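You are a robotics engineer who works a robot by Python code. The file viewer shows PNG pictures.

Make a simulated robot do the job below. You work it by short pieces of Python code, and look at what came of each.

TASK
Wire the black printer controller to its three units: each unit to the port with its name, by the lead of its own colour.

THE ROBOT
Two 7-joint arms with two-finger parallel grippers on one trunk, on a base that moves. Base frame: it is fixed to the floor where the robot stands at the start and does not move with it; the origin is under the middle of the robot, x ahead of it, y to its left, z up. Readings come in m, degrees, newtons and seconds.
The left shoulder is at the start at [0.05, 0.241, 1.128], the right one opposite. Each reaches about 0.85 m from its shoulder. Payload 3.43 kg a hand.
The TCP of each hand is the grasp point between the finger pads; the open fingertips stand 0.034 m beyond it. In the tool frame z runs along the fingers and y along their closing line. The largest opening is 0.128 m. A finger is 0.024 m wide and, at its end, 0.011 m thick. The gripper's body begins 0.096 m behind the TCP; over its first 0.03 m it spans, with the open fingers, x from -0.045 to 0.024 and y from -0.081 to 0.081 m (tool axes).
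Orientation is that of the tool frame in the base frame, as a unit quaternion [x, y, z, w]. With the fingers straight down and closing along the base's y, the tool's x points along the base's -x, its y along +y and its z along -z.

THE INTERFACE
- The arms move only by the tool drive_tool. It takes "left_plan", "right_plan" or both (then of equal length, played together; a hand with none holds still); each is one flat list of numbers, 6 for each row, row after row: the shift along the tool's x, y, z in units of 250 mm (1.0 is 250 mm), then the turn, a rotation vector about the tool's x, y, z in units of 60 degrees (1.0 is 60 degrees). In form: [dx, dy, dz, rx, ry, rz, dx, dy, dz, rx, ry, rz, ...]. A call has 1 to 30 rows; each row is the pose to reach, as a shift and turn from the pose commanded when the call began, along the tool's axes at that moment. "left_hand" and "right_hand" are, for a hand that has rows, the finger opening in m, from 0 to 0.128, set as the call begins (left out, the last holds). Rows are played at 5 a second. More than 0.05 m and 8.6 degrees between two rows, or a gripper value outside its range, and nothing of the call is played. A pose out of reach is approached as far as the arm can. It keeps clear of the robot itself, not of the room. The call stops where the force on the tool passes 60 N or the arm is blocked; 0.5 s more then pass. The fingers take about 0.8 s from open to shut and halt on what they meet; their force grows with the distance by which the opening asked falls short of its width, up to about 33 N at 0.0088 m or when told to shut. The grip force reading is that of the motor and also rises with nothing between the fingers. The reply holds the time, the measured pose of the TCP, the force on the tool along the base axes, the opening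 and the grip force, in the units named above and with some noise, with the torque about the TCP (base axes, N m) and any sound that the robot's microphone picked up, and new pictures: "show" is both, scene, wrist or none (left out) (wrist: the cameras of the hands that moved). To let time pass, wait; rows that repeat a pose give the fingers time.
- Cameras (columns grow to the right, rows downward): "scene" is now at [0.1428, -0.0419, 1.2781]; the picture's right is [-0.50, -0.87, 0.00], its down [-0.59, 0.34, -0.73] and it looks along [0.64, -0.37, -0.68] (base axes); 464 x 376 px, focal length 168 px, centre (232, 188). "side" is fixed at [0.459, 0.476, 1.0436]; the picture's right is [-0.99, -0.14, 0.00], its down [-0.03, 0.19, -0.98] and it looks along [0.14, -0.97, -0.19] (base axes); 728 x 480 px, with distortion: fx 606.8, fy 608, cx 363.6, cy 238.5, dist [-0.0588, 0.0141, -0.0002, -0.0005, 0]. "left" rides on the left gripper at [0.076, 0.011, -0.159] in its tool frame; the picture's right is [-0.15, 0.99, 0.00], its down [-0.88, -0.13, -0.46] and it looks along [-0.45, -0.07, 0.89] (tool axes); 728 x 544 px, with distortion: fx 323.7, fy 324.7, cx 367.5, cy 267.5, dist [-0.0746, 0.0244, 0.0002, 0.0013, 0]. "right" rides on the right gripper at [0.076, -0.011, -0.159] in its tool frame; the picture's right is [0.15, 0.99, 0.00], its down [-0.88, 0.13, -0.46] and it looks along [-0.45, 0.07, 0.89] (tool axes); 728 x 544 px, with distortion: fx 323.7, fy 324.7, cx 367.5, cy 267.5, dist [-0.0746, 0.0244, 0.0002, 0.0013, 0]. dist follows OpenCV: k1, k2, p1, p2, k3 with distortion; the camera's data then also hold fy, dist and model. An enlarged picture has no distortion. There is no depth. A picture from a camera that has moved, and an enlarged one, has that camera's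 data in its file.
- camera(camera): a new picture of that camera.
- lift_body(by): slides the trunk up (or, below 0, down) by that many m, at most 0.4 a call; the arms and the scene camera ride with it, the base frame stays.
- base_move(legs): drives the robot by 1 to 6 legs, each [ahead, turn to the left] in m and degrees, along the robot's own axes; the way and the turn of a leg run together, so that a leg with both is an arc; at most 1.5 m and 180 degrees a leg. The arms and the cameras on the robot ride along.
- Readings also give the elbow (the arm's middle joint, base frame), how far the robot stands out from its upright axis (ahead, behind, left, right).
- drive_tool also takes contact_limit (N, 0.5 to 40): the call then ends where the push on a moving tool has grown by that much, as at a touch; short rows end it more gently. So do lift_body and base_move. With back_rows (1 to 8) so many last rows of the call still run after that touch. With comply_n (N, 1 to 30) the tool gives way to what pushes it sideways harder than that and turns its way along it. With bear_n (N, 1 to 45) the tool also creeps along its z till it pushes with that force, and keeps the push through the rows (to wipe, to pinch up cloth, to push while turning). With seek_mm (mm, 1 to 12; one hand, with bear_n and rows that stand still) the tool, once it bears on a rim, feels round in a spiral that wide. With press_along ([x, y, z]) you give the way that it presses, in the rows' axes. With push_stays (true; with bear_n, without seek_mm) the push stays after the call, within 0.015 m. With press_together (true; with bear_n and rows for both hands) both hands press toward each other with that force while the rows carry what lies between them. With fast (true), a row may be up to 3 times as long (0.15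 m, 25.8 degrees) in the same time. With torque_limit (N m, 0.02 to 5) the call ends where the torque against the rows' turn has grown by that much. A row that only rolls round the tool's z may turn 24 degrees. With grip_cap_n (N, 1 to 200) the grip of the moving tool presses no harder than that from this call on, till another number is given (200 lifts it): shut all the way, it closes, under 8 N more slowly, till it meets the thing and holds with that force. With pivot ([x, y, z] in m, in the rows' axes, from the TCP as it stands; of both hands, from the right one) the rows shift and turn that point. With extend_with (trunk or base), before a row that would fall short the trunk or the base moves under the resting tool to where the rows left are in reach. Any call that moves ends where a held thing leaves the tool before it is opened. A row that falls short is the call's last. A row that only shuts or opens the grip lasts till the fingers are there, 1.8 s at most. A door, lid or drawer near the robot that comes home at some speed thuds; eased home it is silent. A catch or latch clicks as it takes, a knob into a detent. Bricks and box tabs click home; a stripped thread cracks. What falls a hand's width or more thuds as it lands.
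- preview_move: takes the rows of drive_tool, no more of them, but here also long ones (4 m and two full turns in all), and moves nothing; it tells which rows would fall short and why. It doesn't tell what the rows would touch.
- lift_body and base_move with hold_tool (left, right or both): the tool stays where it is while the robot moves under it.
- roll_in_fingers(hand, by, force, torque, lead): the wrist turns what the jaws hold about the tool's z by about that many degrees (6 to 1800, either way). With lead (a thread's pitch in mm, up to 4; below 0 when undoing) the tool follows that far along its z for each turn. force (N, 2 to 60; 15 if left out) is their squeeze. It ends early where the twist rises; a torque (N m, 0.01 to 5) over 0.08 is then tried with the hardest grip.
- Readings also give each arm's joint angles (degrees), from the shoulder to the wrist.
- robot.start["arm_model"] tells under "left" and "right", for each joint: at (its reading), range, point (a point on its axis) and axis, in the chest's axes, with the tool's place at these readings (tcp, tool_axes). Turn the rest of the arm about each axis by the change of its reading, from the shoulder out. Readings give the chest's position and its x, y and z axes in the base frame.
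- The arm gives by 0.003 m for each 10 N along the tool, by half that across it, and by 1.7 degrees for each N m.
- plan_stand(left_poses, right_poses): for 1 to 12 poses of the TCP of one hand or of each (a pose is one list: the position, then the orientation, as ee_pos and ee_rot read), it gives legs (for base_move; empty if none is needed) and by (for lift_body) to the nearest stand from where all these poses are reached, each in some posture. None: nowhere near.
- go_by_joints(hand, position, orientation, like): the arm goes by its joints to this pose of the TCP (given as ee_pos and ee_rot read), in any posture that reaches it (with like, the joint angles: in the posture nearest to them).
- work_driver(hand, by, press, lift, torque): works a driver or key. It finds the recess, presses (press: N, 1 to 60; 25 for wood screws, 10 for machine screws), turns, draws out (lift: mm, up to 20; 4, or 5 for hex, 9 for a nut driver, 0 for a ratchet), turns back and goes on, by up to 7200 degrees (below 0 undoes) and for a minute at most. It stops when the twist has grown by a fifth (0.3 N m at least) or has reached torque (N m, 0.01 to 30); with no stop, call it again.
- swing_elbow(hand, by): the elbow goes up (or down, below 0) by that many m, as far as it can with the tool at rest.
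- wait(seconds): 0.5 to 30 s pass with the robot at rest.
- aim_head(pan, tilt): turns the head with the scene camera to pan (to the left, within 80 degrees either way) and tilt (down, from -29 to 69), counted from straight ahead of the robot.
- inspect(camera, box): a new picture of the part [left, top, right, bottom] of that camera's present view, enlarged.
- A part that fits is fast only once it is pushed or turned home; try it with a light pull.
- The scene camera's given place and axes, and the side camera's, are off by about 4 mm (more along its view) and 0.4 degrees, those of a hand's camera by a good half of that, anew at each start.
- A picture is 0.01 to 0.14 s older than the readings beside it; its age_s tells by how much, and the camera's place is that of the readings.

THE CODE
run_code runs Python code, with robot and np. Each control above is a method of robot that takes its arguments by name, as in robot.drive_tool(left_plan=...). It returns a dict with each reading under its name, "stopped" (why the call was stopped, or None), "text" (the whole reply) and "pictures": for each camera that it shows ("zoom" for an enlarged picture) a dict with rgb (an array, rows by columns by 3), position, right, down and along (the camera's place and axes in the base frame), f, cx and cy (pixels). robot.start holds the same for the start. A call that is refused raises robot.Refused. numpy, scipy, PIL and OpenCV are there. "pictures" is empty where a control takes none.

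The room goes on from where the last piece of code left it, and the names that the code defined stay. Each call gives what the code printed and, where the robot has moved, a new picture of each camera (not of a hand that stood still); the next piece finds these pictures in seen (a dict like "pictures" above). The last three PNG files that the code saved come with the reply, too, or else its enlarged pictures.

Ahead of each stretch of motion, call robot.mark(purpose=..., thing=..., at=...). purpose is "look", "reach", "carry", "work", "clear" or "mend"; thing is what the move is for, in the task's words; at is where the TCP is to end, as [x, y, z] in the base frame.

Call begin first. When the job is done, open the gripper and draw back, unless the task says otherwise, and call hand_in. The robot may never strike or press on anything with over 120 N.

Request:
begin()

```text
The code runs in /workdir/runs/start0.
time: 0.0
left_ee_pos: [0.4396, -0.0376, 1.0009]
left_ee_rot: [-0.001, 1.0, 0.0, 0.0]
left_wrist_force: [0.0, -0.1, 0.0]
left_ft_torque: [0.0, 0.01, 0.02]
left_width: 0.1277
left_finger_force: 0.1
left_joint angles: [102.2, 4.7, -85.7, 80.6, 101.3, -97.1, 77.1]
left_elbow: [0.3514, 0.2475, 1.1962]
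right_ee_pos: [0.3179, -0.4341, 1.0209]
right_ee_rot: [0.0, 1.0, 0.001, 0.0]
right_wrist_force: [0.3, 0.1, 1.1]
right_ft_torque: [-0.01, 0.0, -0.01]
right_width: 0.1282
right_finger_force: 0.0
right_joint angles: [55.9, 90.0, -30.2, 116.8, -77.7, 112.8, -150.7]
right_elbow: [0.0688, -0.5521, 1.1402]
trunk travel left (down, up): [-0.299, 0.102]
robot x, y, heading: [0.0026, -0.0015, 0.1]
stands out: [0.484, 0.28, 0.303, 0.611]
chest position: [-0.0007, 0.0007, 1.1279]
chest axes: [[1.0, 0.0, 0.0], [0.0, 1.0, 0.0], [0.0, 0.0, 1.0]]
head pan, tilt: [-29.9, 42.7]
at 0 s; pictures: scene, right, left, side
```

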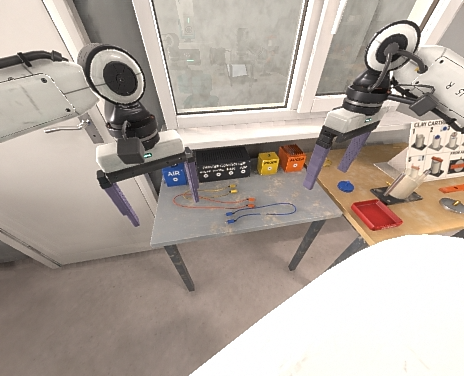

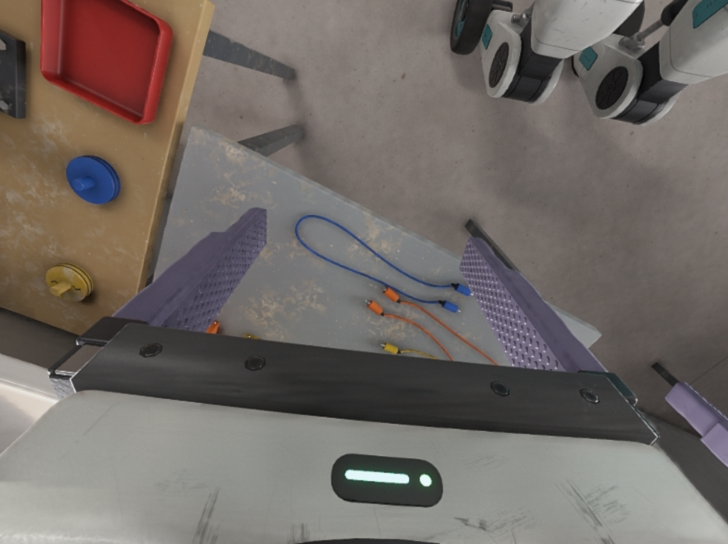

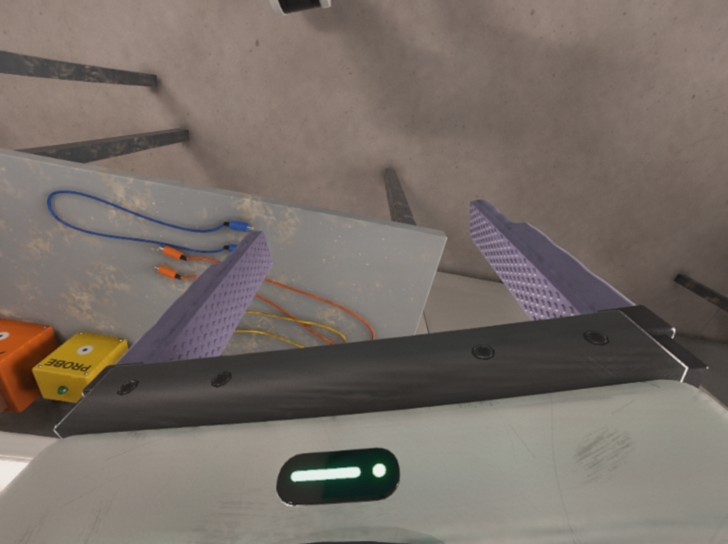

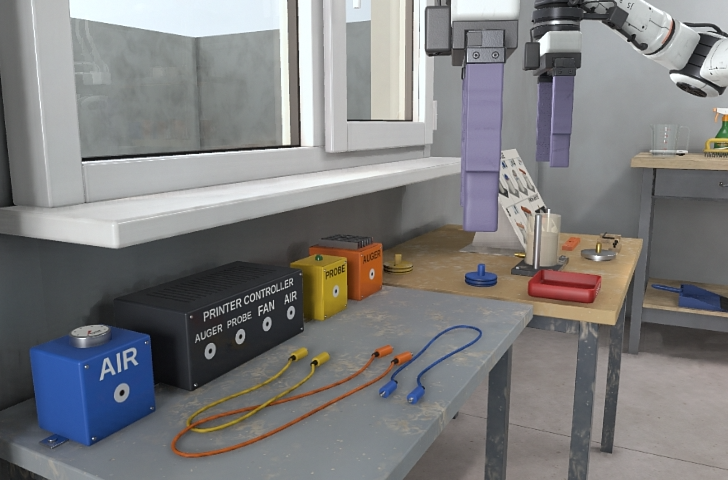

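```python
from PIL import Image
import cv2, json
print(robot.start.keys())
for k,v in robot.start['pictures'].items():
    print(k,{a:b for a,b in v.items() if a!='rgb'})
print(robot.start['arm_model'])
Z={}
def insp(cam,box,name):
    r=robot.inspect(camera=cam,box=box)
    p=r['pictures']['zoom']; Z[name]=p
    Image.fromarray(p['rgb']).save(name+'.png')
    print(name,p['rgb'].shape,{a:b for a,b in p.items() if a!='rgb'})
    return p
insp('side',[0,220,400,480],'s1')
insp('scene',[150,130,320,240],'c1')
insp('side',[270,310,490,420],'s2')
```

```text
dict_keys(['stopped', 'text', 'time', 'left_ee_pos', 'left_ee_rot', 'left_wrist_force', 'left_ft_torque', 'left_width', 'left_finger_force', 'left_joint angles', 'left_elbow', 'right_ee_pos', 'right_ee_rot', 'right_wrist_force', 'right_ft_torque', 'right_width', 'right_finger_force', 'right_joint angles', 'right_elbow', 'trunk travel left (down, up)', 'robot x, y, heading', 'stands out', 'chest position', 'chest axes', 'head pan, tilt', 'pictures', 'arm_model'])
scene {'position': array([ 0.1428, -0.0419,  1.2781]), 'right': array([-0.4985, -0.8669,  0.    ]), 'down': array([-0.5884,  0.3384, -0.7343]), 'along': array([ 0.6366, -0.366 , -0.6788]), 'f': 168.3, 'cx': 232.0, 'cy': 188.0, 'age_s': 0.093}
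right {'position': array([ 0.24  , -0.4459,  1.1805]), 'right': array([-0.1464,  0.9893, -0.0014]), 'down': array([0.881 , 0.131 , 0.4547]), 'along': array([ 0.45  ,  0.0654, -0.8906]), 'f': 323.7, 'cx': 367.5, 'cy': 267.5, 'fy': 324.7, 'dist': array([-0.0746,  0.0244,  0.0002,  0.0013,  0.    ]), 'model': 'radial', 'age_s': 0.108}
left {'position': array([ 0.3615, -0.0269,  1.1596]), 'right': array([ 1.445e-01,  9.895e-01, -1.000e-04]), 'down': array([ 0.8801, -0.1285,  0.457 ]), 'along': array([ 0.4521, -0.0661, -0.8895]), 'f': 323.7, 'cx': 367.5, 'cy': 267.5, 'fy': 324.7, 'dist': array([-0.0746,  0.0244,  0.0002,  0.0013,  0.    ]), 'model': 'radial', 'age_s': 0.111}
side {'position': array([0.459 , 0.476 , 1.0436]), 'right': array([-0.99  , -0.1409,  0.    ]), 'down': array([-0.0266,  0.187 , -0.982 ]), 'along': array([ 0.1383, -0.9722, -0.1888]), 'f': 606.8, 'cx': 363.6, 'cy': 238.5, 'fy': 608.0, 'dist': array([-0.0588,  0.0141, -0.0002, -0.0005,  0.    ]), 'model': 'radial', 'age_s': 0.099}
{'left': {'at': [102.23, 4.72, -85.68, 80.59, 101.27, -97.14, 77.15], 'range': [[-66.0, 170.0], [-23.0, 147.0], [-147.0, 147.0], [2.0, 144.0], [-164.0, 164.0], [-115.0, 115.0], [-172.0, 172.0]], 'point': [[0.05, 0.1768, 0.0], [0.05, 0.2412, 0.0], [0.1406, 0.2488, 0.0196], [0.3532, 0.2468, 0.0673], [0.3936, 0.1588, 0.0831], [0.439, -0.0384, 0.1084], [0.439, -0.0384, 0.0534]], 'axis': [[0.0, -1.0, 0.0], [-0.2118, 0.0, 0.9773], [-0.974, -0.0823, -0.2111], [0.2173, -0.075, -0.9732], [-0.2226, 0.967, -0.1242], [-0.9745, -0.2243, 0.0005], [0.0006, 0.0, 1.0]], 'slides': [False, False, False, False, False, False, False], 'tcp': [0.4389, -0.0384, -0.1276], 'tool_axes': [[-1.0, -0.0019, 0.0006], [-0.0019, 1.0, 0.0], [-0.0006, 0.0, -1.0]]}, 'right': {'at': [55.91, 90.05, -30.21, 116.8, -77.73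, 112.76, -150.74], 'range': [[-66.0, 170.0], [-23.0, 147.0], [-147.0, 147.0], [2.0, 144.0], [-164.0, 164.0], [-115.0, 115.0], [-172.0, 172.0]], 'point': [[0.05, -0.1767, 0.0], [0.05, -0.2411, 0.0], [0.0499, -0.3341, 0.0], [0.0678, -0.5512, 0.0088], [0.1532, -0.5258, 0.0499], [0.3173, -0.4339, 0.1288], [0.3173, -0.4339, 0.0738]], 'axis': [[0.0, -1.0, 0.0], [-0.5604, 0.0, -0.8282], [-0.0007, -1.0, 0.0005], [-0.4337, 0.0007, 0.9011], [0.8046, 0.4505, 0.3869], [-0.4886, 0.8725, 0.0], [0.0, 0.0001, -1.0]], 'slides': [False, False, False, False, False, False, False], 'tcp': [0.3173, -0.4338, -0.1072], 'tool_axes': [[-1.0, 0.0002, 0.0], [0.0002, 1.0, 0.0001], [0.0, 0.0001, -1.0]]}}
s1 (479, 728, 3) {'position': array([0.459 , 0.476 , 1.0436]), 'right': array([-0.99  , -0.1409,  0.    ]), 'down': array([-0.0266,  0.187 , -0.982 ]), 'along': array([ 0.1383, -0.9722, -0.1888]), 'f': 1076.3, 'cx': 662.7, 'cy': 36.2, 'age_s': 0.099}
c1 (376, 464, 3) {'position': array([ 0.1428, -0.0419,  1.2781]), 'right': array([-0.4985, -0.8669,  0.    ]), 'down': array([-0.5884,  0.3384, -0.7343]), 'along': array([ 0.6366, -0.366 , -0.6788]), 'f': 459.2, 'cx': 223.8, 'cy': 196.2, 'age_s': 0.093}
s2 (479, 728, 3) {'position': array([0.459 , 0.476 , 1.0436]), 'right': array([-0.99  , -0.1409,  0.    ]), 'down': array([-0.0266,  0.187 , -0.982 ]), 'along': array([ 0.1383, -0.9722, -0.1888]), 'f': 1993.3, 'cx': 309.2, 'cy': -178.0, 'age_s': 0.099}
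at 0 s; pictures: s1.png, c1.png, s2.png
```

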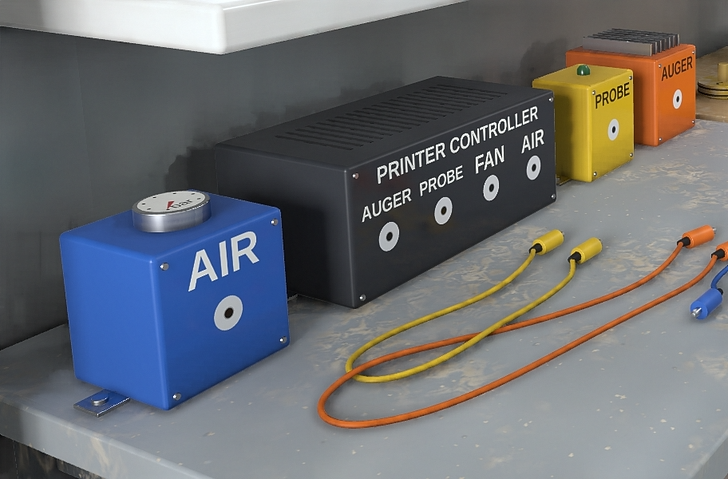

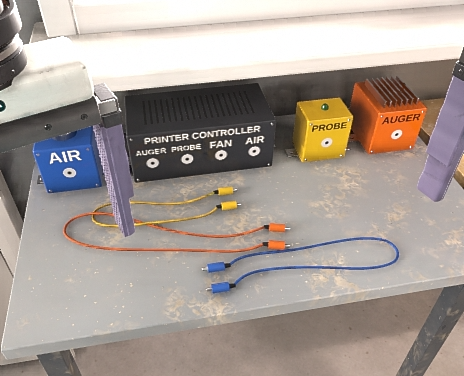

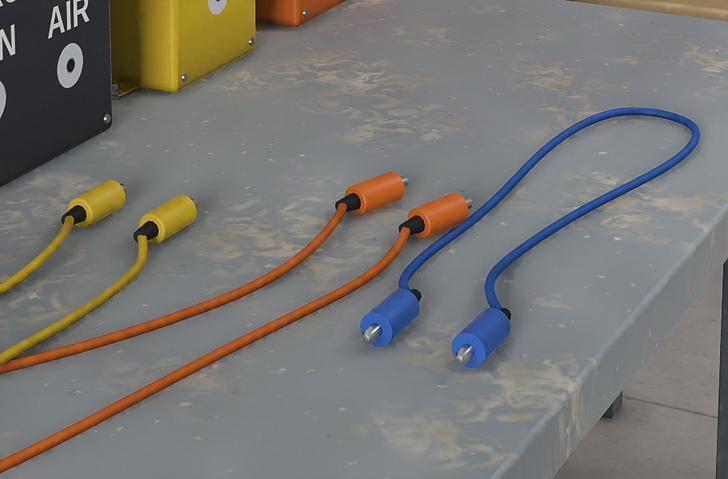

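```python
insp('scene',[160,150,238,213],'c2')
insp('scene',[232,140,310,203],'c3')
insp('scene',[200,175,278,238],'c4')
for n in ['c2','c3','c4']:
    Image.fromarray(Z[n]['rgb']).resize((928,752),Image.LANCZOS).save(n+'.png')
```

```text
c2 (376, 464, 3) {'position': array([ 0.1428, -0.0419,  1.2781]), 'right': array([-0.4985, -0.8669,  0.    ]), 'down': array([-0.5884,  0.3384, -0.7343]), 'along': array([ 0.6366, -0.366 , -0.6788]), 'f': 1000.9, 'cx': 428.3, 'cy': 226.7, 'age_s': 0.093}
c3 (376, 464, 3) {'position': array([ 0.1428, -0.0419,  1.2781]), 'right': array([-0.4985, -0.8669,  0.    ]), 'down': array([-0.5884,  0.3384, -0.7343]), 'along': array([ 0.6366, -0.366 , -0.6788]), 'f': 1000.9, 'cx': 0.0, 'cy': 286.2, 'age_s': 0.093}
c4 (376, 464, 3) {'position': array([ 0.1428, -0.0419,  1.2781]), 'right': array([-0.4985, -0.8669,  0.    ]), 'down': array([-0.5884,  0.3384, -0.7343]), 'along': array([ 0.6366, -0.366 , -0.6788]), 'f': 1000.9, 'cx': 190.4, 'cy': 77.9, 'age_s': 0.093}
at 0 s; pictures: c2.png, c3.png, c4.png
```

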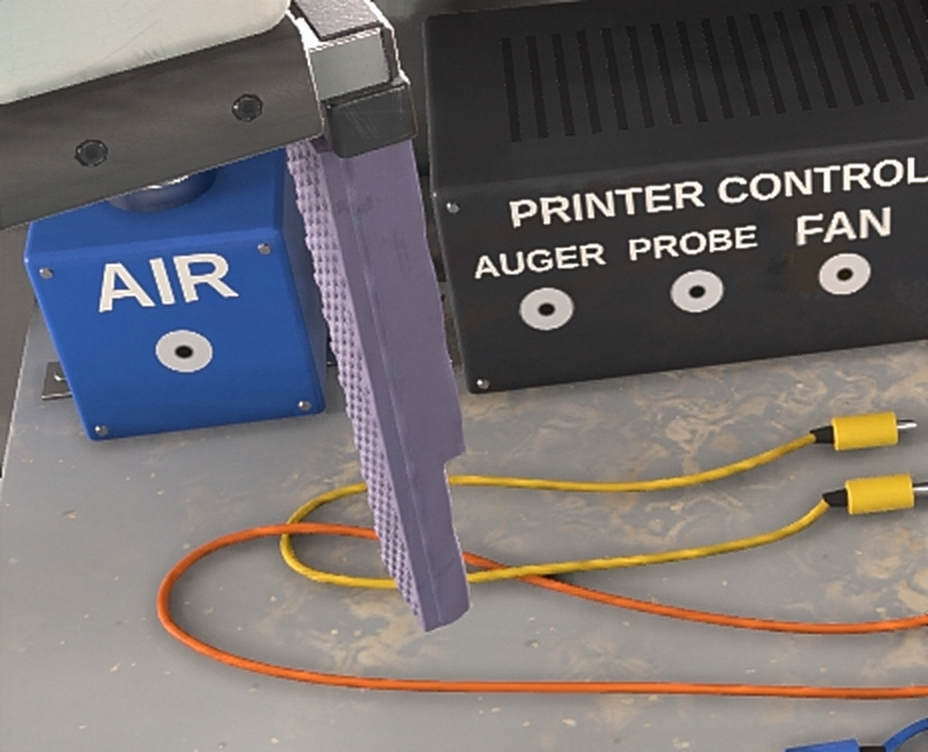

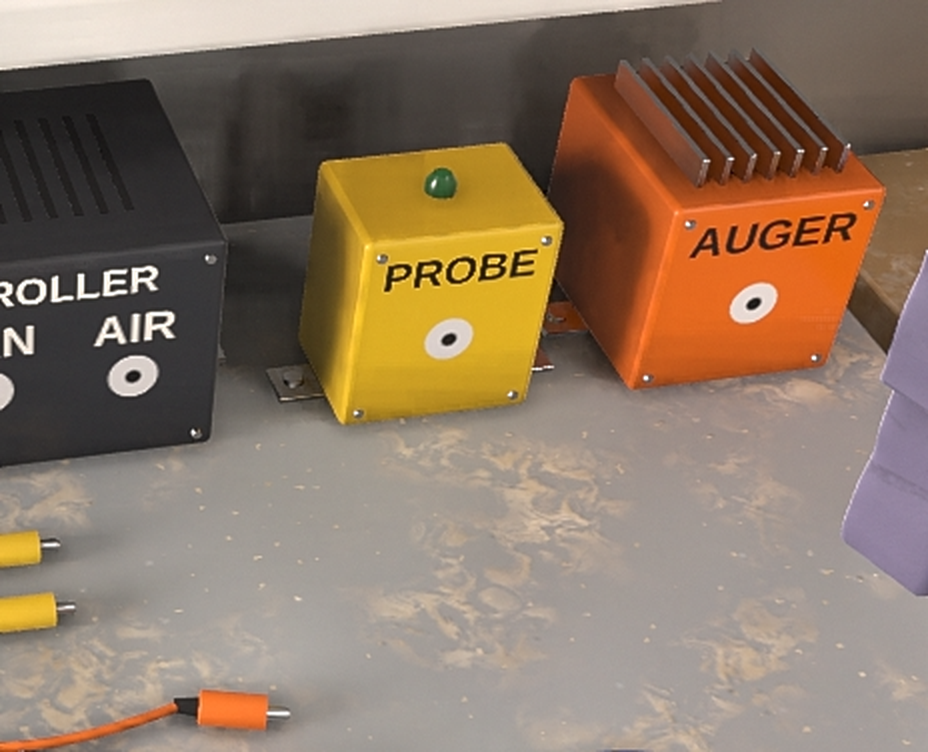

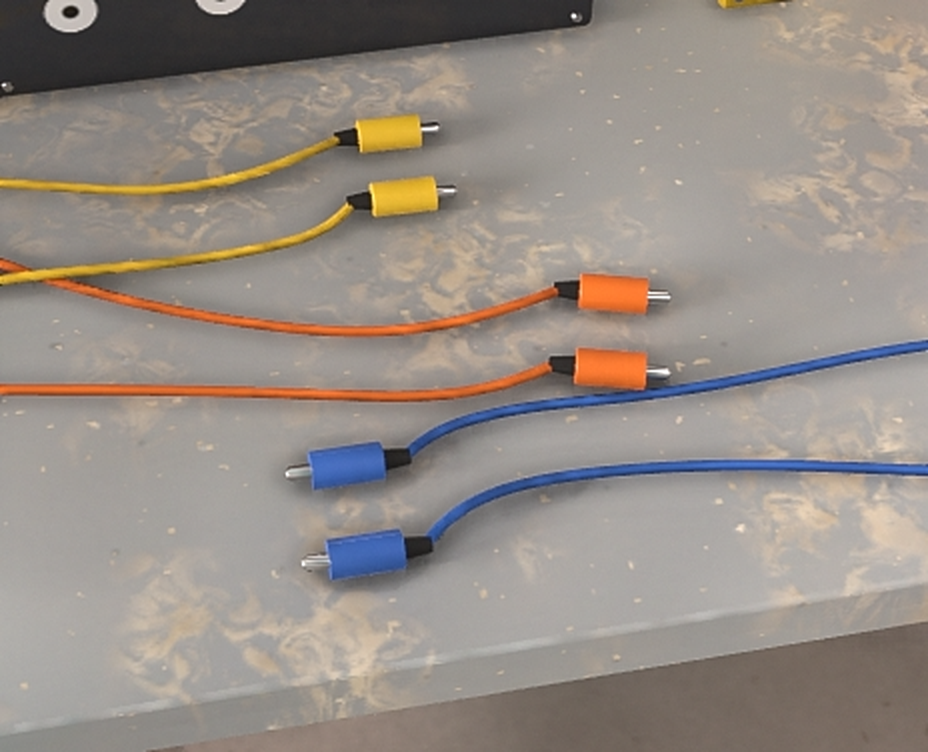

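```python
insp('side',[20,320,200,450],'s3')
insp('side',[180,270,320,390],'s4')
insp('side',[285,235,405,325],'s5')
```

```text
s3 (479, 728, 3) {'position': array([0.459 , 0.476 , 1.0436]), 'right': array([-0.99  , -0.1409,  0.    ]), 'down': array([-0.0266,  0.187 , -0.982 ]), 'along': array([ 0.1383, -0.9722, -0.1888]), 'f': 2160.5, 'cx': 1282.8, 'cy': -291.2, 'age_s': 0.099}
s4 (479, 728, 3) {'position': array([0.459 , 0.476 , 1.0436]), 'right': array([-0.99  , -0.1409,  0.    ]), 'down': array([-0.0266,  0.187 , -0.982 ]), 'along': array([ 0.1383, -0.9722, -0.1888]), 'f': 2399.4, 'cx': 816.2, 'cy': -124.5, 'age_s': 0.099}
s5 (479, 728, 3) {'position': array([0.459 , 0.476 , 1.0436]), 'right': array([-0.99  , -0.1409,  0.    ]), 'down': array([-0.0266,  0.187 , -0.982 ]), 'along': array([ 0.1383, -0.9722, -0.1888]), 'f': 3228.7, 'cx': 463.0, 'cy': 18.5, 'age_s': 0.099}
at 0 s; pictures: s3.png, s4.png, s5.png
```

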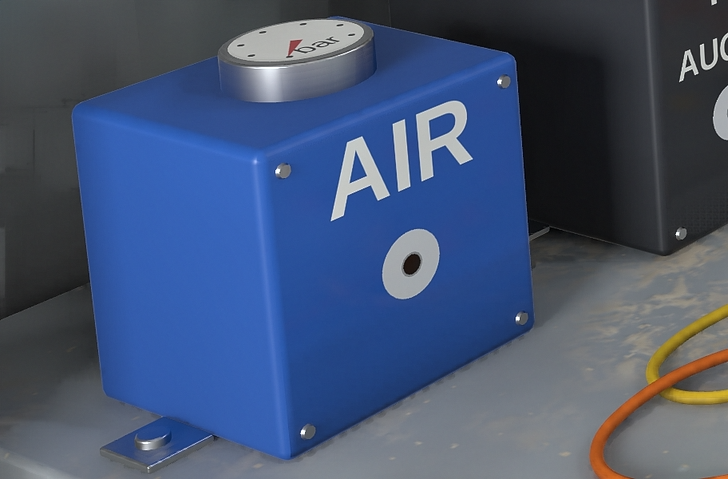

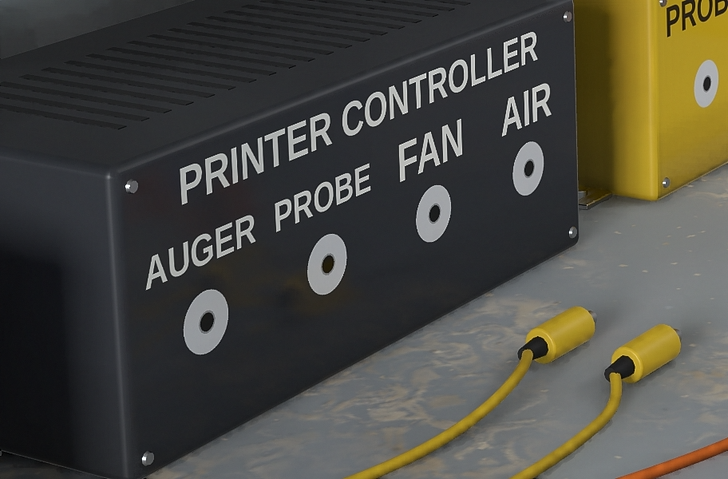

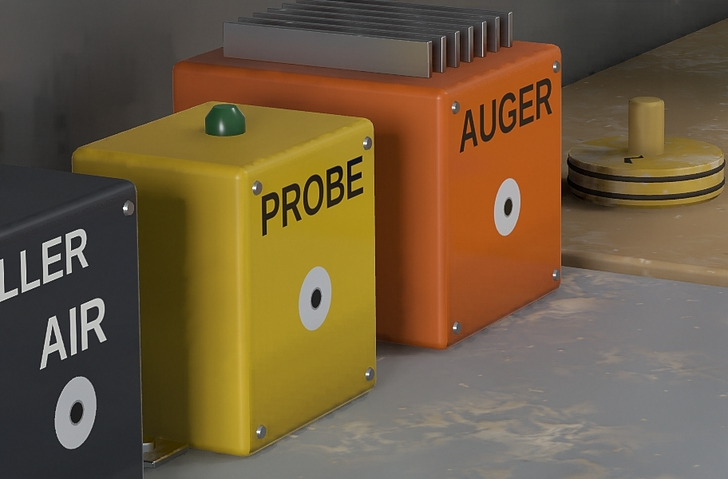

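```python
from scipy.spatial.transform import Rotation as Rot
np.set_printoptions(precision=4,suppress=True,linewidth=150)
def ray(p,uv):
    u,v=uv
    if 'dist' in p:
        K=np.array([[p['f'],0,p['cx']],[0,p['fy'],p['cy']],[0,0,1.]])
        x,y=cv2.undistortPoints(np.array([[[u,v]]],float),K,np.array(p['dist'],float))[0,0]
    else:
        x=(u-p['cx'])/p['f']; y=(v-p['cy'])/p['f']
    d=x*np.array(p['right'])+y*np.array(p['down'])+np.array(p['along'])
    return np.array(p['position'],float),d/np.linalg.norm(d)
def tri(rs):
    A=np.zeros((3,3));b=np.zeros(3)
    for o,d in rs:
        M=np.eye(3)-np.outer(d,d);A+=M;b+=M@o
    X=np.linalg.solve(A,b)
    return X,[float(np.linalg.norm(np.cross(X-o,d))) for o,d in rs]
def onz(r,z):
    o,d=r; return o+d*(z-o[2])/d[2]
def proj(p,X):
    d=np.array(X)-p['position'];x=d@p['right']/(d@p['along']);y=d@p['down']/(d@p['along'])
    if 'dist' in p:
        k1,k2,p1,p2,k3=p['dist'];r2=x*x+y*y;g=1+k1*r2+k2*r2*r2
        x,y=x*g+2*p1*x*y+p2*(r2+2*x*x),y*g+p1*(r2+2*y*y)+2*p2*x*y
        return np.array([p['f']*x+p['cx'],p['fy']*y+p['cy']])
    return np.array([p['f']*x+p['cx'],p['f']*y+p['cy']])
h=lambda u,v:(u/2,v/2)
obs={
'uAIR':[('c2',h(184,351.5)),('s3',(411.5,264))],
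'cAUG':[('c2',h(547,309)),('s4',(206.5,321.5))],
'cPRO':[('c2',h(697,291.5)),('s4',(327.5,264))],
'cFAN':[('c2',h(844.5,274)),('s4',(434,213))],
'cAIR':[('c3',h(133,376)),('s4',(529,168))],
'uPRO':[('c3',h(449,339)),('s5',(316,298))],
'uAUG':[('c3',h(753,303)),('s5',(508,207))],
'air_tl':[('c2',h(46,273)),('s3',(283,171))],
'air_tr':[('c2',h(264,248)),('s3',(504,82))],
'air_bl':[('c2',h(101,430)),('s3',(308,432))],
'air_br':[('c2',h(304,405)),('s3',(521,318))],
'c_tl':[('c2',h(453,208)),('s4',(131,186))],
'c_bl':[('c2',h(483,385)),('s4',(147,458))],
'c_tr':[('c3',h(210,259)),('s4',(567,17))],
'c_br':[('c3',h(196,433)),('s4',(572,232))],
'p_tl':[('c3',h(382,259)),('s5',(257,188))],
'p_tr':[('c3',h(546,241)),('s5',(367,143))],
'p_bl':[('c3',h(358,413)),('s5',(261,432))],
'p_br':[('c3',h(512,395)),('s5',(370,374))],
'a_tl':[('c3',h(690,225)),('s5',(455,107))],
'a_tr':[('c3',h(868,205)),('s5',(556,67))],
'a_bl':[('c3',h(647,378)),('s5',(457,328))],
'a_br':[('c3',h(816,357)),('s5',(556,274))],
'b1tip':[('c4',h(286,473)),('s2',(368,337))],
'b2tip':[('c4',h(302,564)),('s2',(461,357))],
'o1rear':[('c4',h(556,290)),('s2',(340,206))],
'o2rear':[('c4',h(551,365)),('s2',(404,229))],
'y1rear':[('c4',h(336,139)),('s2',(68,219))],
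'y2rear':[('c4',h(348,202)),('s2',(140,236))],
}
P={}
for k,o in obs.items():
    X,e=tri([ray(Z[n],uv) for n,uv in o]);P[k]=X;print(k,X,np.round(e,4))
```

```text
uAIR [ 0.8253 -0.1173  0.7463] [0.0055 0.0055]
cAUG [ 0.7758 -0.2574  0.7464] [0.0061 0.0061]
cPRO [ 0.7544 -0.3172  0.7465] [0.0063 0.0063]
cFAN [ 0.7331 -0.3773  0.7467] [0.0066 0.0066]
cAIR [ 0.7117 -0.4374  0.7468] [0.0069 0.0069]
uPRO [ 0.6637 -0.5728  0.7469] [0.0074 0.0074]
uAUG [ 0.6155 -0.7087  0.7471] [0.0081 0.0081]
air_tl [ 0.8392 -0.0776  0.7932] [0.0052 0.0052]
air_tr [ 0.8113 -0.1565  0.7933] [0.0058 0.0058]
air_bl [ 0.8393 -0.0776  0.7096] [0.0057 0.0057]
air_br [ 0.8116 -0.1566  0.7097] [0.0059 0.0059]
c_tl [ 0.7859 -0.2277  0.8033] [0.0056 0.0056]
c_bl [ 0.786  -0.2277  0.7095] [0.0058 0.0058]
c_tr [ 0.7015 -0.4659  0.8035] [0.0068 0.0068]
c_br [ 0.7019 -0.4667  0.7099] [0.0072 0.0072]
p_tl [ 0.6762 -0.5376  0.7938] [0.0072 0.0072]
p_tr [ 0.6515 -0.6067  0.794 ] [0.0074 0.0074]
p_bl [ 0.6764 -0.5379  0.7101] [0.0077 0.0077]
p_br [ 0.6514 -0.6067  0.7104] [0.0079 0.0079]
a_tl [ 0.6296 -0.6689  0.794 ] [0.0076 0.0076]
a_tr [ 0.6017 -0.7474  0.7941] [0.0081 0.0081]
a_bl [ 0.6296 -0.6687  0.7104] [0.0083 0.0083]
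a_br [ 0.6018 -0.7481  0.7107] [0.0085 0.0085]
b1tip [ 0.5414 -0.2335  0.7094] [0.0058 0.0058]
b2tip [ 0.5046 -0.2201  0.7097] [0.0052 0.0052]
o1rear [ 0.569  -0.3668  0.7083] [0.0057 0.0057]
o2rear [ 0.5379 -0.3439  0.7083] [0.0056 0.0056]
y1rear [ 0.6863 -0.3345  0.709 ] [0.0063 0.0063]
y2rear [ 0.6506 -0.3202  0.709 ] [0.0063 0.0063]
at 0 s; pictures: none, as the robot has not moved
```

```python
insp('right',[350,260,490,365],'r1')
insp('left',[135,200,275,305],'l1')
insp('left',[0,305,140,410],'l2')
```

```text
r1 (543, 728, 3) {'position': array([ 0.24  , -0.4459,  1.1805]), 'right': array([-0.1464,  0.9893, -0.0014]), 'down': array([0.881 , 0.131 , 0.4547]), 'along': array([ 0.45  ,  0.0654, -0.8906]), 'f': 1654.2, 'cx': 91.4, 'cy': 38.4, 'age_s': 0.108}
l1 (543, 728, 3) {'position': array([ 0.3615, -0.0269,  1.1596]), 'right': array([ 0.1445,  0.9895, -0.0001]), 'down': array([ 0.8801, -0.1285,  0.457 ]), 'along': array([ 0.4521, -0.0661, -0.8895]), 'f': 1583.6, 'cx': 1183.6, 'cy': 347.8, 'age_s': 0.111}
l2 (543, 728, 3) {'position': array([ 0.3615, -0.0269,  1.1596]), 'right': array([ 0.1445,  0.9895, -0.0001]), 'down': array([ 0.8801, -0.1285,  0.457 ]), 'along': array([ 0.4521, -0.0661, -0.8895]), 'f': 1514.8, 'cx': 1832.7, 'cy': -172.3, 'age_s': 0.111}
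at 0 s; pictures: r1.png, l1.png, l2.png
```

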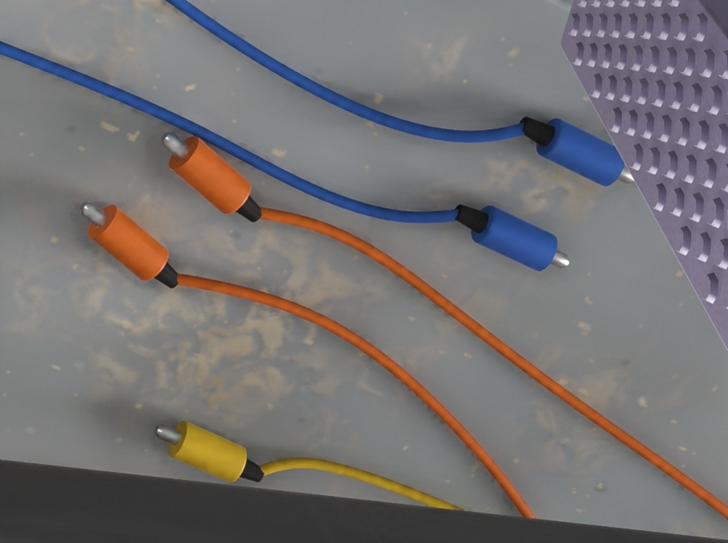

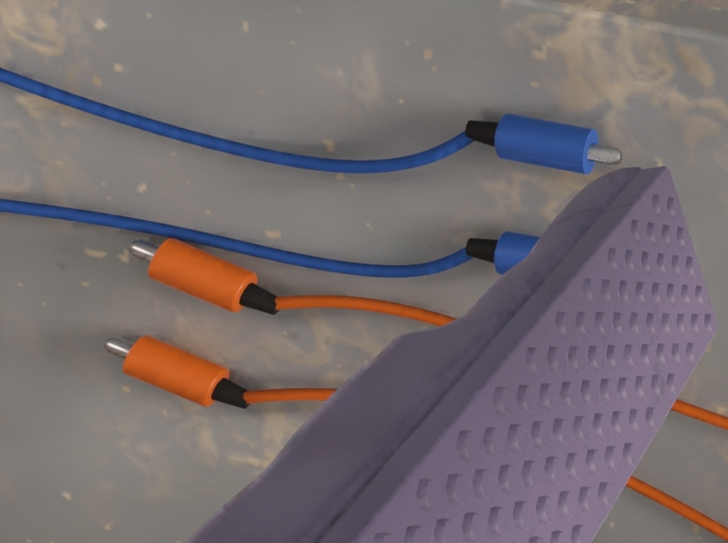

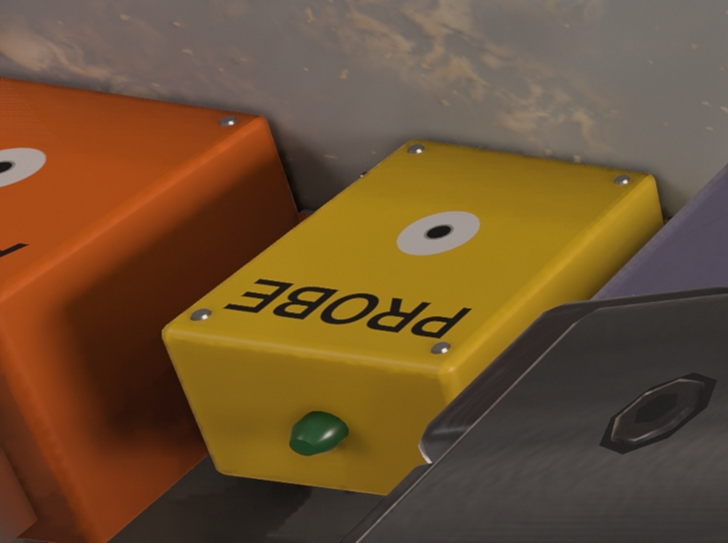

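```python
from scipy.optimize import least_squares
obs['uPRO'].append(('l2',(438.5,232.5)))
obs['uAUG'].append(('l2',(3,167)))
obs['p_tl'].append(('l2',(441,348)));obs['p_tr'].append(('l2',(201,315)))
obs['p_bl'].append(('l2',(622,181)));obs['p_br'].append(('l2',(416,149)))
obs['a_bl'].append(('l2',(228,122)))
obs['b1tip'].append(('r1',(569,263)))
obs['b2tip'].append(('l1',(622,157)))
obs['o1rear']+= [('r1',(176,281)),('l1',(247,398))]
obs['o2rear']+= [('r1',(259,214)),('l1',(276,304))]
obs['y2rear']+= [('r1',(262,473))]
obs['o1tip']=[('c4',h(671,297)),('r1',(83,207)),('l1',(105,344))]
obs['o2tip']=[('c4',h(670,373)),('r1',(165,138)),('l1',(130,247))]
obs['y2tip']=[('c4',h(457,190)),('r1',(155,430))]
obs['b1rear']=[('c4',h(411,457)),('r1',(457,214)),('l1',(467,247))]
obs['b2rear']=[('c4',h(432,545)),('r1',(523,126)),('l1',(466,130))]
obs['led']=[('c3',h(441,172)),('s5',(225,105)),('l2',(298,443))]
camof={'c':0,'s':1,'l':2,'r':3}
keys=list(obs)
X0=np.array([tri([ray(Z[n],uv) for n,uv in obs[k]])[0] for k in keys])
def corr(p,c):
    R=Rot.from_rotvec(c[3:]).as_matrix();q=dict(p)
    q['position']=p['position']+c[:3]
    for a in['right','down','along']:q[a]=R@p[a]
    return q
def res(x):
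    C=x[:24].reshape(4,6);X=x[24:].reshape(-1,3);r=[]
    cc={n:corr(Z[n],C[camof[n[0]]]) for n in ['c2','c3','c4','s2','s3','s4','s5','l1','l2','r1']}
    for k,Xi in zip(keys,X):
        w=2. if ('tip' in k or 'rear' in k or k=='led') else 0.7
        for n,uv in obs[k]:
            r+=list((proj(cc[n],Xi)-uv)/w/(0.6 if n[0]=='c' else 1))
    for i,s in enumerate([1,1,.6,.6]):
        r+=list(C[i,:3]/(0.004*s))+list(C[i,3:]/(np.radians(.4)*s))
    return np.array(r)
sol=least_squares(res,np.r_[np.zeros(24),X0.ravel()],x_scale=1e-3)
C0=sol.x[:24].reshape(4,6);print(C0[:,:3]*1000,np.degrees(C0[:,3:]),np.sqrt(np.mean(sol.fun**2)))
P=dict(zip(keys,sol.x[24:].reshape(-1,3)))
socks=['uAIR','cAUG','cPRO','cFAN','cAIR','uPRO','uAUG']
U=P['uAUG']-P['uAIR'];U[2]=0;U/=np.linalg.norm(U);N=np.array([-U[1],U[0],0]);O=P['cFAN']*[1,1,0]
print('N',N,np.degrees(np.arctan2(N[1],N[0])))
T=lambda X:np.array([(X-O)@U,(X-O)@N,X[2]])
for k in keys:print(k,P[k],T(P[k]))
print('robot',T(np.zeros(3)))
sc=corr(Z['c1'],C0[0]);sd=corr(robot.start['pictures']['side'],C0[1]);sc0=corr(robot.start['pictures']['scene'],C0[0])
lc=corr(robot.start['pictures']['left'],C0[2]);rc=corr(robot.start['pictures']['right'],C0[3])
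zt=P['o1tip'][2]-0.009
print('table corners',T(onz(ray(rc,(191,127)),zt)),T(onz(ray(lc,(447,236)),zt)),T(onz(ray(sc,(2,350)),zt)))
insp('scene',[120,90,340,268],'c5')
Image.fromarray(Z['c5']['rgb']).resize((928,752),Image.LANCZOS).save('c5.png')
```

```text
[[-1.2664 -0.5489 -0.9249]
 [-2.2867 -0.4297  1.1143]
 [ 2.8434  0.1385 -1.221 ]
 [-1.5643  0.2138  1.1528]] [[ 0.3776  0.247  -0.2885]
 [-0.0368 -0.4512  0.2758]
 [-0.164   0.1052  0.091 ]
 [ 0.0894 -0.0381 -0.0434]] 0.4504470767243126
N [ 0.9428 -0.3333  0.    ] -19.471271036542152
uAIR [ 0.8263 -0.1182  0.7451] [-0.2765  0.0001  0.7451]
cAUG [ 0.7767 -0.2587  0.7447] [-0.1276  0.0001  0.7447]
cPRO [ 0.7553 -0.3186  0.7445] [-0.0639 -0.      0.7445]
cFAN [ 0.734  -0.3789  0.7444] [0.     0.     0.7444]
cAIR [ 0.7126 -0.4394  0.7442] [ 0.0641 -0.      0.7442]
uPRO [ 0.6648 -0.5755  0.7436] [0.2084 0.0003 0.7436]
uAUG [ 0.6165 -0.7117  0.7428] [0.353  0.0001 0.7428]
air_tl [ 0.8401 -0.0786  0.7923] [-0.3185 -0.0001  0.7923]
air_tr [ 0.8121 -0.1576  0.7921] [-0.2347 -0.0002  0.7921]
air_bl [ 0.8404 -0.0783  0.7083] [-0.3188  0.0001  0.7083]
air_br [ 0.8126 -0.1575  0.7082] [-0.235   0.0003  0.7082]
c_tl [ 0.7867 -0.229   0.8019] [-0.1589 -0.0002  0.8019]
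c_bl [ 0.7871 -0.2287  0.7079] [-0.1593 -0.      0.7079]
c_tr [ 0.7024 -0.4682  0.8009] [ 0.0947 -0.0001  0.8009]
c_br [ 0.7029 -0.4686  0.707 ] [0.095  0.0006 0.707 ]
p_tl [ 0.6771 -0.5402  0.7908] [0.171  0.0001 0.7908]
p_tr [ 0.6526 -0.6103  0.7906] [0.2453 0.0003 0.7906]
p_bl [ 0.6775 -0.5403  0.7067] [0.171  0.0005 0.7067]
p_br [ 0.6525 -0.6099  0.7065] [0.245  0.0002 0.7065]
a_tl [ 0.6307 -0.6727  0.7903] [0.3114 0.0005 0.7903]
a_tr [ 0.6027 -0.752   0.7897] [0.3956 0.0006 0.7897]
a_bl [ 0.6308 -0.6728  0.7062] [0.3115 0.0007 0.7062]
a_br [ 0.603  -0.7524  0.706 ] [0.3958 0.0009 0.706 ]
b1tip [ 0.5412 -0.234   0.7075] [-0.0723 -0.2301  0.7075]
b2tip [ 0.5044 -0.2196  0.7083] [-0.0736 -0.2695  0.7083]
o1rear [ 0.5688 -0.3672  0.7061] [ 0.0441 -0.1597  0.7061]
o2rear [ 0.5374 -0.3439  0.7063] [ 0.0326 -0.197   0.7063]
y1rear [ 0.6869 -0.3356  0.7069] [-0.0251 -0.0588  0.7069]
y2rear [ 0.6505 -0.3209  0.7067] [-0.0268 -0.0981  0.7067]
o1tip [ 0.5429 -0.4037  0.7066] [ 0.0871 -0.1719  0.7066]
o2tip [ 0.5119 -0.3806  0.7066] [ 0.0756 -0.2088  0.7066]
y2tip [ 0.6355 -0.3636  0.7062] [ 0.0184 -0.0979  0.7062]
b1rear [ 0.5271 -0.277   0.7062] [-0.0271 -0.2291  0.7062]
b2rear [ 0.4902 -0.2638  0.7063] [-0.0273 -0.2682  0.7063]
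led [ 0.6972 -0.5872  0.8079] [0.2087 0.0347 0.8079]
robot [-0.1126 -0.8183  0.    ]
table corners [ 0.4374 -0.3061  0.6976] [-0.362  -0.3111  0.6976] [-0.3604 -0.3066  0.6976]
c5 (376, 464, 3) {'position': array([ 0.1428, -0.0419,  1.2781]), 'right': array([-0.4985, -0.8669,  0.    ]), 'down': array([-0.5884,  0.3384, -0.7343]), 'along': array([ 0.6366, -0.366 , -0.6788]), 'f': 354.9, 'cx': 236.2, 'cy': 207.0, 'age_s': 0.093}
at 0 s; pictures: c5.png
```

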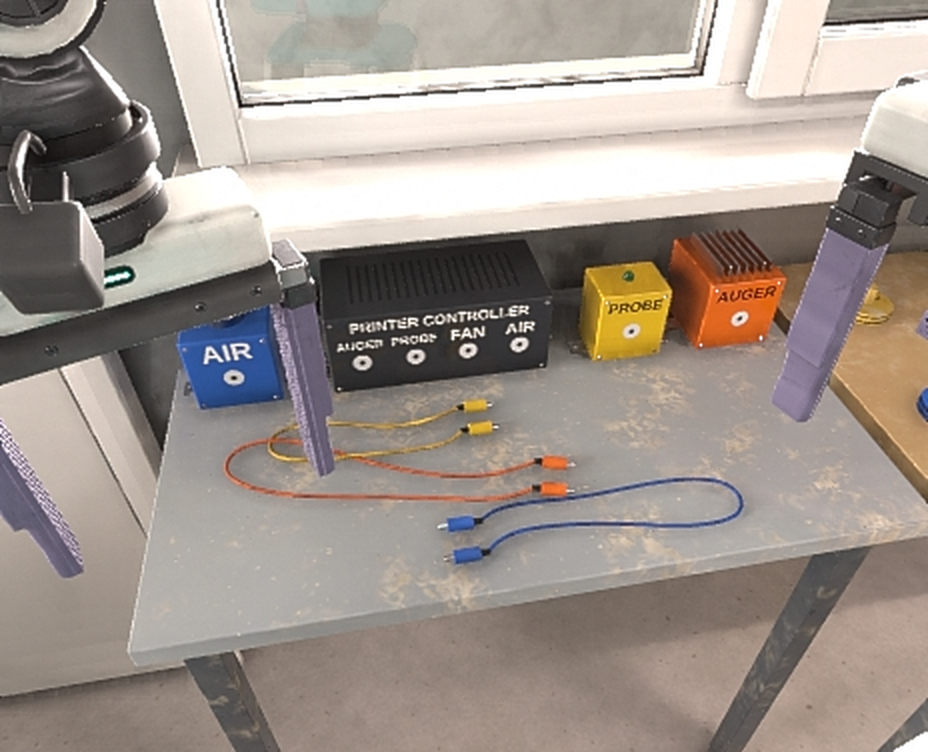

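```python
def res2(x):
    X=x[24:].reshape(-1,3);zs=np.array([X[keys.index(k)][2] for k in socks])
    return np.r_[res(x),(zs-zs.mean())/0.0001]
sol=least_squares(res2,sol.x,x_scale=1e-3)
C0=sol.x[:24].reshape(4,6);P=dict(zip(keys,sol.x[24:].reshape(-1,3)))
print(C0[:,:3]*1000,np.degrees(C0[:,3:]))
U=P['uAUG']-P['uAIR'];U[2]=0;U/=np.linalg.norm(U);N=np.array([-U[1],U[0],0]);O=P['cFAN']*[1,1,0]
for k in socks+['b1tip','b1rear','b2tip','b2rear','o1tip','o1rear','o2tip','o2rear','y1rear','y2tip','y2rear']:print(k,P[k],T(P[k]))
c5=corr(Z['c5'],C0[0]);sd=corr(robot.start['pictures']['side'],C0[1]);c4=corr(Z['c4'],C0[0]);c2=corr(Z['c2'],C0[0])
def line2(ra,rb):
    a=T(ra[0])[1:];da=(T(ra[0]+ra[1])-T(ra[0]))[1:];b=T(rb[0])[1:];db=(T(rb[0]+rb[1])-T(rb[0]))[1:]
    s=np.linalg.solve(np.c_[da,-db],b-a);return a+s[0]*da,T(rb[0]+s[1]*rb[1])
print('sill low',line2(ray(c5,h(560,228)),ray(sd,(118,248))),line2(ray(c5,h(560,228)),ray(sd,(440,180))))
print('sill top',line2(ray(c5,h(560,211)),ray(sd,(118,223))))
zt=P['b1rear'][2]-0.008
print('box foot',T(tri([ray(corr(Z['c3'],C0[0]),h(346,424)),ray(corr(Z['s5'],C0[1]),(248,457))])[0]))
cab={'b':[(481,521),(500,507),(560,498),(620,489),(680,479),(720,481),(742,497),(735,515),(700,524),(640,524),(560,525),(510,535),(490,551)],
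'o':[(535,461),(500,473),(460,476),(400,469),(340,455),(280,442),(240,448),(226,467),(240,487),(300,496),(400,498),(490,499),(531,488)],
'y':[(458,408),(420,421),(380,425),(330,423),(285,429),(269,444),(285,459),(340,458),(400,450),(440,443),(463,430)]}
cabT={}
for k,v in cab.items():
    pts=np.array([T(onz(ray(c5,h(*q)),zt+.002)) for q in v]);cabT[k]=pts;print(k,np.linalg.norm(np.diff(pts,axis=0),axis=1).sum());print(pts[:,:2].round(3).tolist())
zc=P['b1rear'][2]
for nm,pts in {'y1':[(336,139),(358,136),(421,130),(440,127)],'b1':[(411,457),(385,460),(311,470),(286,473)],'o1':[(556,290),(580,291),(647,296),(671,297)]}.items():
    q=np.array([T(onz(ray(c4,h(*a)),zc)) for a in pts]);print(nm,q,np.linalg.norm(np.diff(q,axis=0),axis=1))
print('dia',45/1583.6*((P['b2tip']-Z['l1']['position'])@Z['l1']['along']))
for nm,q in {'legR':(291,269),'legL':(193,290)}.items():print(nm,T(onz(ray(sc0,q),0)))
for q in [(297,73),(304,131),(462,52),(520,102),(610,122)]:print(q,onz(ray(rc,q),0),T(onz(ray(rc,q),0)),onz(ray(rc,q),.15))
print('bench',T(onz(ray(rc,(213,5)),.70)),T(onz(ray(rc,(140,290)),.70)))
```

```text
[[-1.2982 -1.0676 -0.8085]
 [-1.803  -0.52   -0.271 ]
 [ 2.6887  0.1961 -0.7763]
 [-1.5722  0.3754  1.1649]] [[ 0.3269  0.2718 -0.232 ]
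 [-0.2029 -0.4108  0.2027]
 [-0.2308  0.1503  0.0808]
 [ 0.0889 -0.046  -0.0146]]
uAIR [ 0.825  -0.1184  0.7458] [-0.276  -0.0003  0.7458]
cAUG [ 0.7753 -0.2585  0.7458] [-0.1274 -0.0001  0.7458]
cPRO [ 0.7539 -0.3184  0.7458] [-0.0638 -0.0001  0.7458]
cFAN [ 0.7327 -0.3786  0.7458] [0.     0.     0.7458]
cAIR [ 0.7112 -0.4388  0.7458] [ 0.0639 -0.      0.7458]
uPRO [ 0.6632 -0.5741  0.7458] [0.2075 0.0002 0.7458]
uAUG [ 0.6147 -0.709   0.7458] [ 0.3508 -0.0003  0.7458]
b1tip [ 0.5404 -0.2342  0.7086] [-0.0715 -0.2295  0.7086]
b1rear [ 0.5263 -0.2771  0.7075] [-0.0263 -0.2285  0.7075]
b2tip [ 0.5038 -0.22    0.7093] [-0.0726 -0.2688  0.7093]
b2rear [ 0.4895 -0.264   0.7076] [-0.0263 -0.2675  0.7076]
o1tip [ 0.542  -0.4035  0.7082] [ 0.0875 -0.1713  0.7082]
o1rear [ 0.5678 -0.3671  0.7076] [ 0.0445 -0.1592  0.7076]
o2tip [ 0.5111 -0.3805  0.7082] [ 0.0762 -0.2081  0.7082]
o2rear [ 0.5366 -0.3439  0.7077] [ 0.0332 -0.1963  0.7077]
y1rear [ 0.6857 -0.3354  0.7083] [-0.0249 -0.0587  0.7083]
y2tip [ 0.6345 -0.3635  0.7075] [ 0.0187 -0.0975  0.7075]
y2rear [ 0.6494 -0.3209  0.708 ] [-0.0264 -0.0978  0.708 ]
sill low (array([-0.0421,  0.9222]), array([-0.298 , -0.0421,  0.9222])) (array([-0.0214,  0.9105]), array([ 0.6722, -0.0214,  0.9105]))
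sill top (array([-0.0613,  0.9513]), array([-0.3114, -0.0613,  0.9513]))
box foot [0.1664 0.0032 0.701 ]
b 0.5885957345426891
[[-0.028, -0.224], [-0.005, -0.21], [0.06, -0.21], [0.126, -0.209], [0.194, -0.208], [0.236, -0.218], [0.249, -0.244], [0.231, -0.265], [0.19, -0.269], [0.131, -0.258], [0.05, -0.244], [-0.002, -0.247], [-0.026, -0.262]]
o 0.7257908124680529
[[0.047, -0.153], [0.005, -0.163], [-0.038, -0.16], [-0.101, -0.137], [-0.165, -0.104], [-0.231, -0.071], [-0.275, -0.072], [-0.289, -0.099], [-0.272, -0.132], [-0.209, -0.156], [-0.106, -0.178], [-0.013, -0.197], [0.033, -0.19]]
y 0.475061049885393
[[-0.022, -0.052], [-0.07, -0.066], [-0.116, -0.064], [-0.174, -0.05], [-0.226, -0.05], [-0.243, -0.071], [-0.225, -0.099], [-0.165, -0.108], [-0.098, -0.108], [-0.052, -0.106], [-0.023, -0.09]]
y1 [[-0.0248 -0.058   0.7075]
 [-0.0154 -0.0579  0.7075]
 [ 0.0114 -0.0591  0.7075]
 [ 0.0196 -0.0588  0.7075]] [0.0094 0.0268 0.0083]
b1 [[-0.0264 -0.2289  0.7075]
 [-0.0358 -0.2285  0.7075]
 [-0.0626 -0.2281  0.7075]
 [-0.0715 -0.2277  0.7075]] [0.0094 0.0268 0.009 ]
o1 [[ 0.0447 -0.1591  0.7075]
 [ 0.0538 -0.1614  0.7075]
 [ 0.0786 -0.1687  0.7075]
 [ 0.0875 -0.171   0.7075]] [0.0093 0.0259 0.0092]
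dia 0.013573340349652307
legR [ 0.3925 -0.2631  0.    ]
legL [-0.3157 -0.269   0.    ]
(297, 73) [ 0.1781 -0.6837  0.    ] [ 0.4735 -0.42    0.    ] [ 0.1858 -0.6535  0.15  ]
(304, 131) [ 0.351  -0.6488  0.    ] [ 0.3827 -0.2688  0.    ] [ 0.3367 -0.623   0.15  ]
(462, 52) [ 0.0436 -0.175   0.    ] [ 0.0395 -0.7174  0.    ] [ 0.0684 -0.2094  0.15  ]
(520, 102) [0.1513 0.0548 0.    ] [-0.2131 -0.6931  0.    ] [ 0.1623 -0.0087  0.15  ]
(610, 122) [0.1571 0.3888 0.    ] [-0.5297 -0.7997  0.    ] [0.1674 0.2829 0.15  ]
bench [ 0.4505 -0.4548  0.7   ] [0.4537 0.0066 0.7   ]
at 0 s; pictures: none, as the robot has not moved
```

```python
insp('side',[0,130,480,300],'s6')
insp('scene',[150,100,350,180],'c6')
a=Z['c6']['rgb'].astype(float)/255
Image.fromarray((a**3*255).astype('uint8')).resize((928,752),Image.LANCZOS).save('c6.png')
insp('side',[400,0,640,240],'s7')
```

```text
s6 (479, 728, 3) {'position': array([0.459 , 0.476 , 1.0436]), 'right': array([-0.99  , -0.1409,  0.    ]), 'down': array([-0.0266,  0.187 , -0.982 ]), 'along': array([ 0.1383, -0.9722, -0.1888]), 'f': 905.0, 'cx': 553.6, 'cy': 275.1, 'age_s': 0.099}
c6 (376, 464, 3) {'position': array([ 0.1428, -0.0419,  1.2781]), 'right': array([-0.4985, -0.8669,  0.    ]), 'down': array([-0.5884,  0.3384, -0.7343]), 'along': array([ 0.6366, -0.366 , -0.6788]), 'f': 390.4, 'cx': 190.2, 'cy': 299.4, 'age_s': 0.093}
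s7 (479, 728, 3) {'position': array([0.459 , 0.476 , 1.0436]), 'right': array([-0.99  , -0.1409,  0.    ]), 'down': array([-0.0266,  0.187 , -0.982 ]), 'along': array([ 0.1383, -0.9722, -0.1888]), 'f': 1188.7, 'cx': 51.7, 'cy': 475.7, 'age_s': 0.099}
at 0 s; pictures: s6.png, c6.png, s7.png
```

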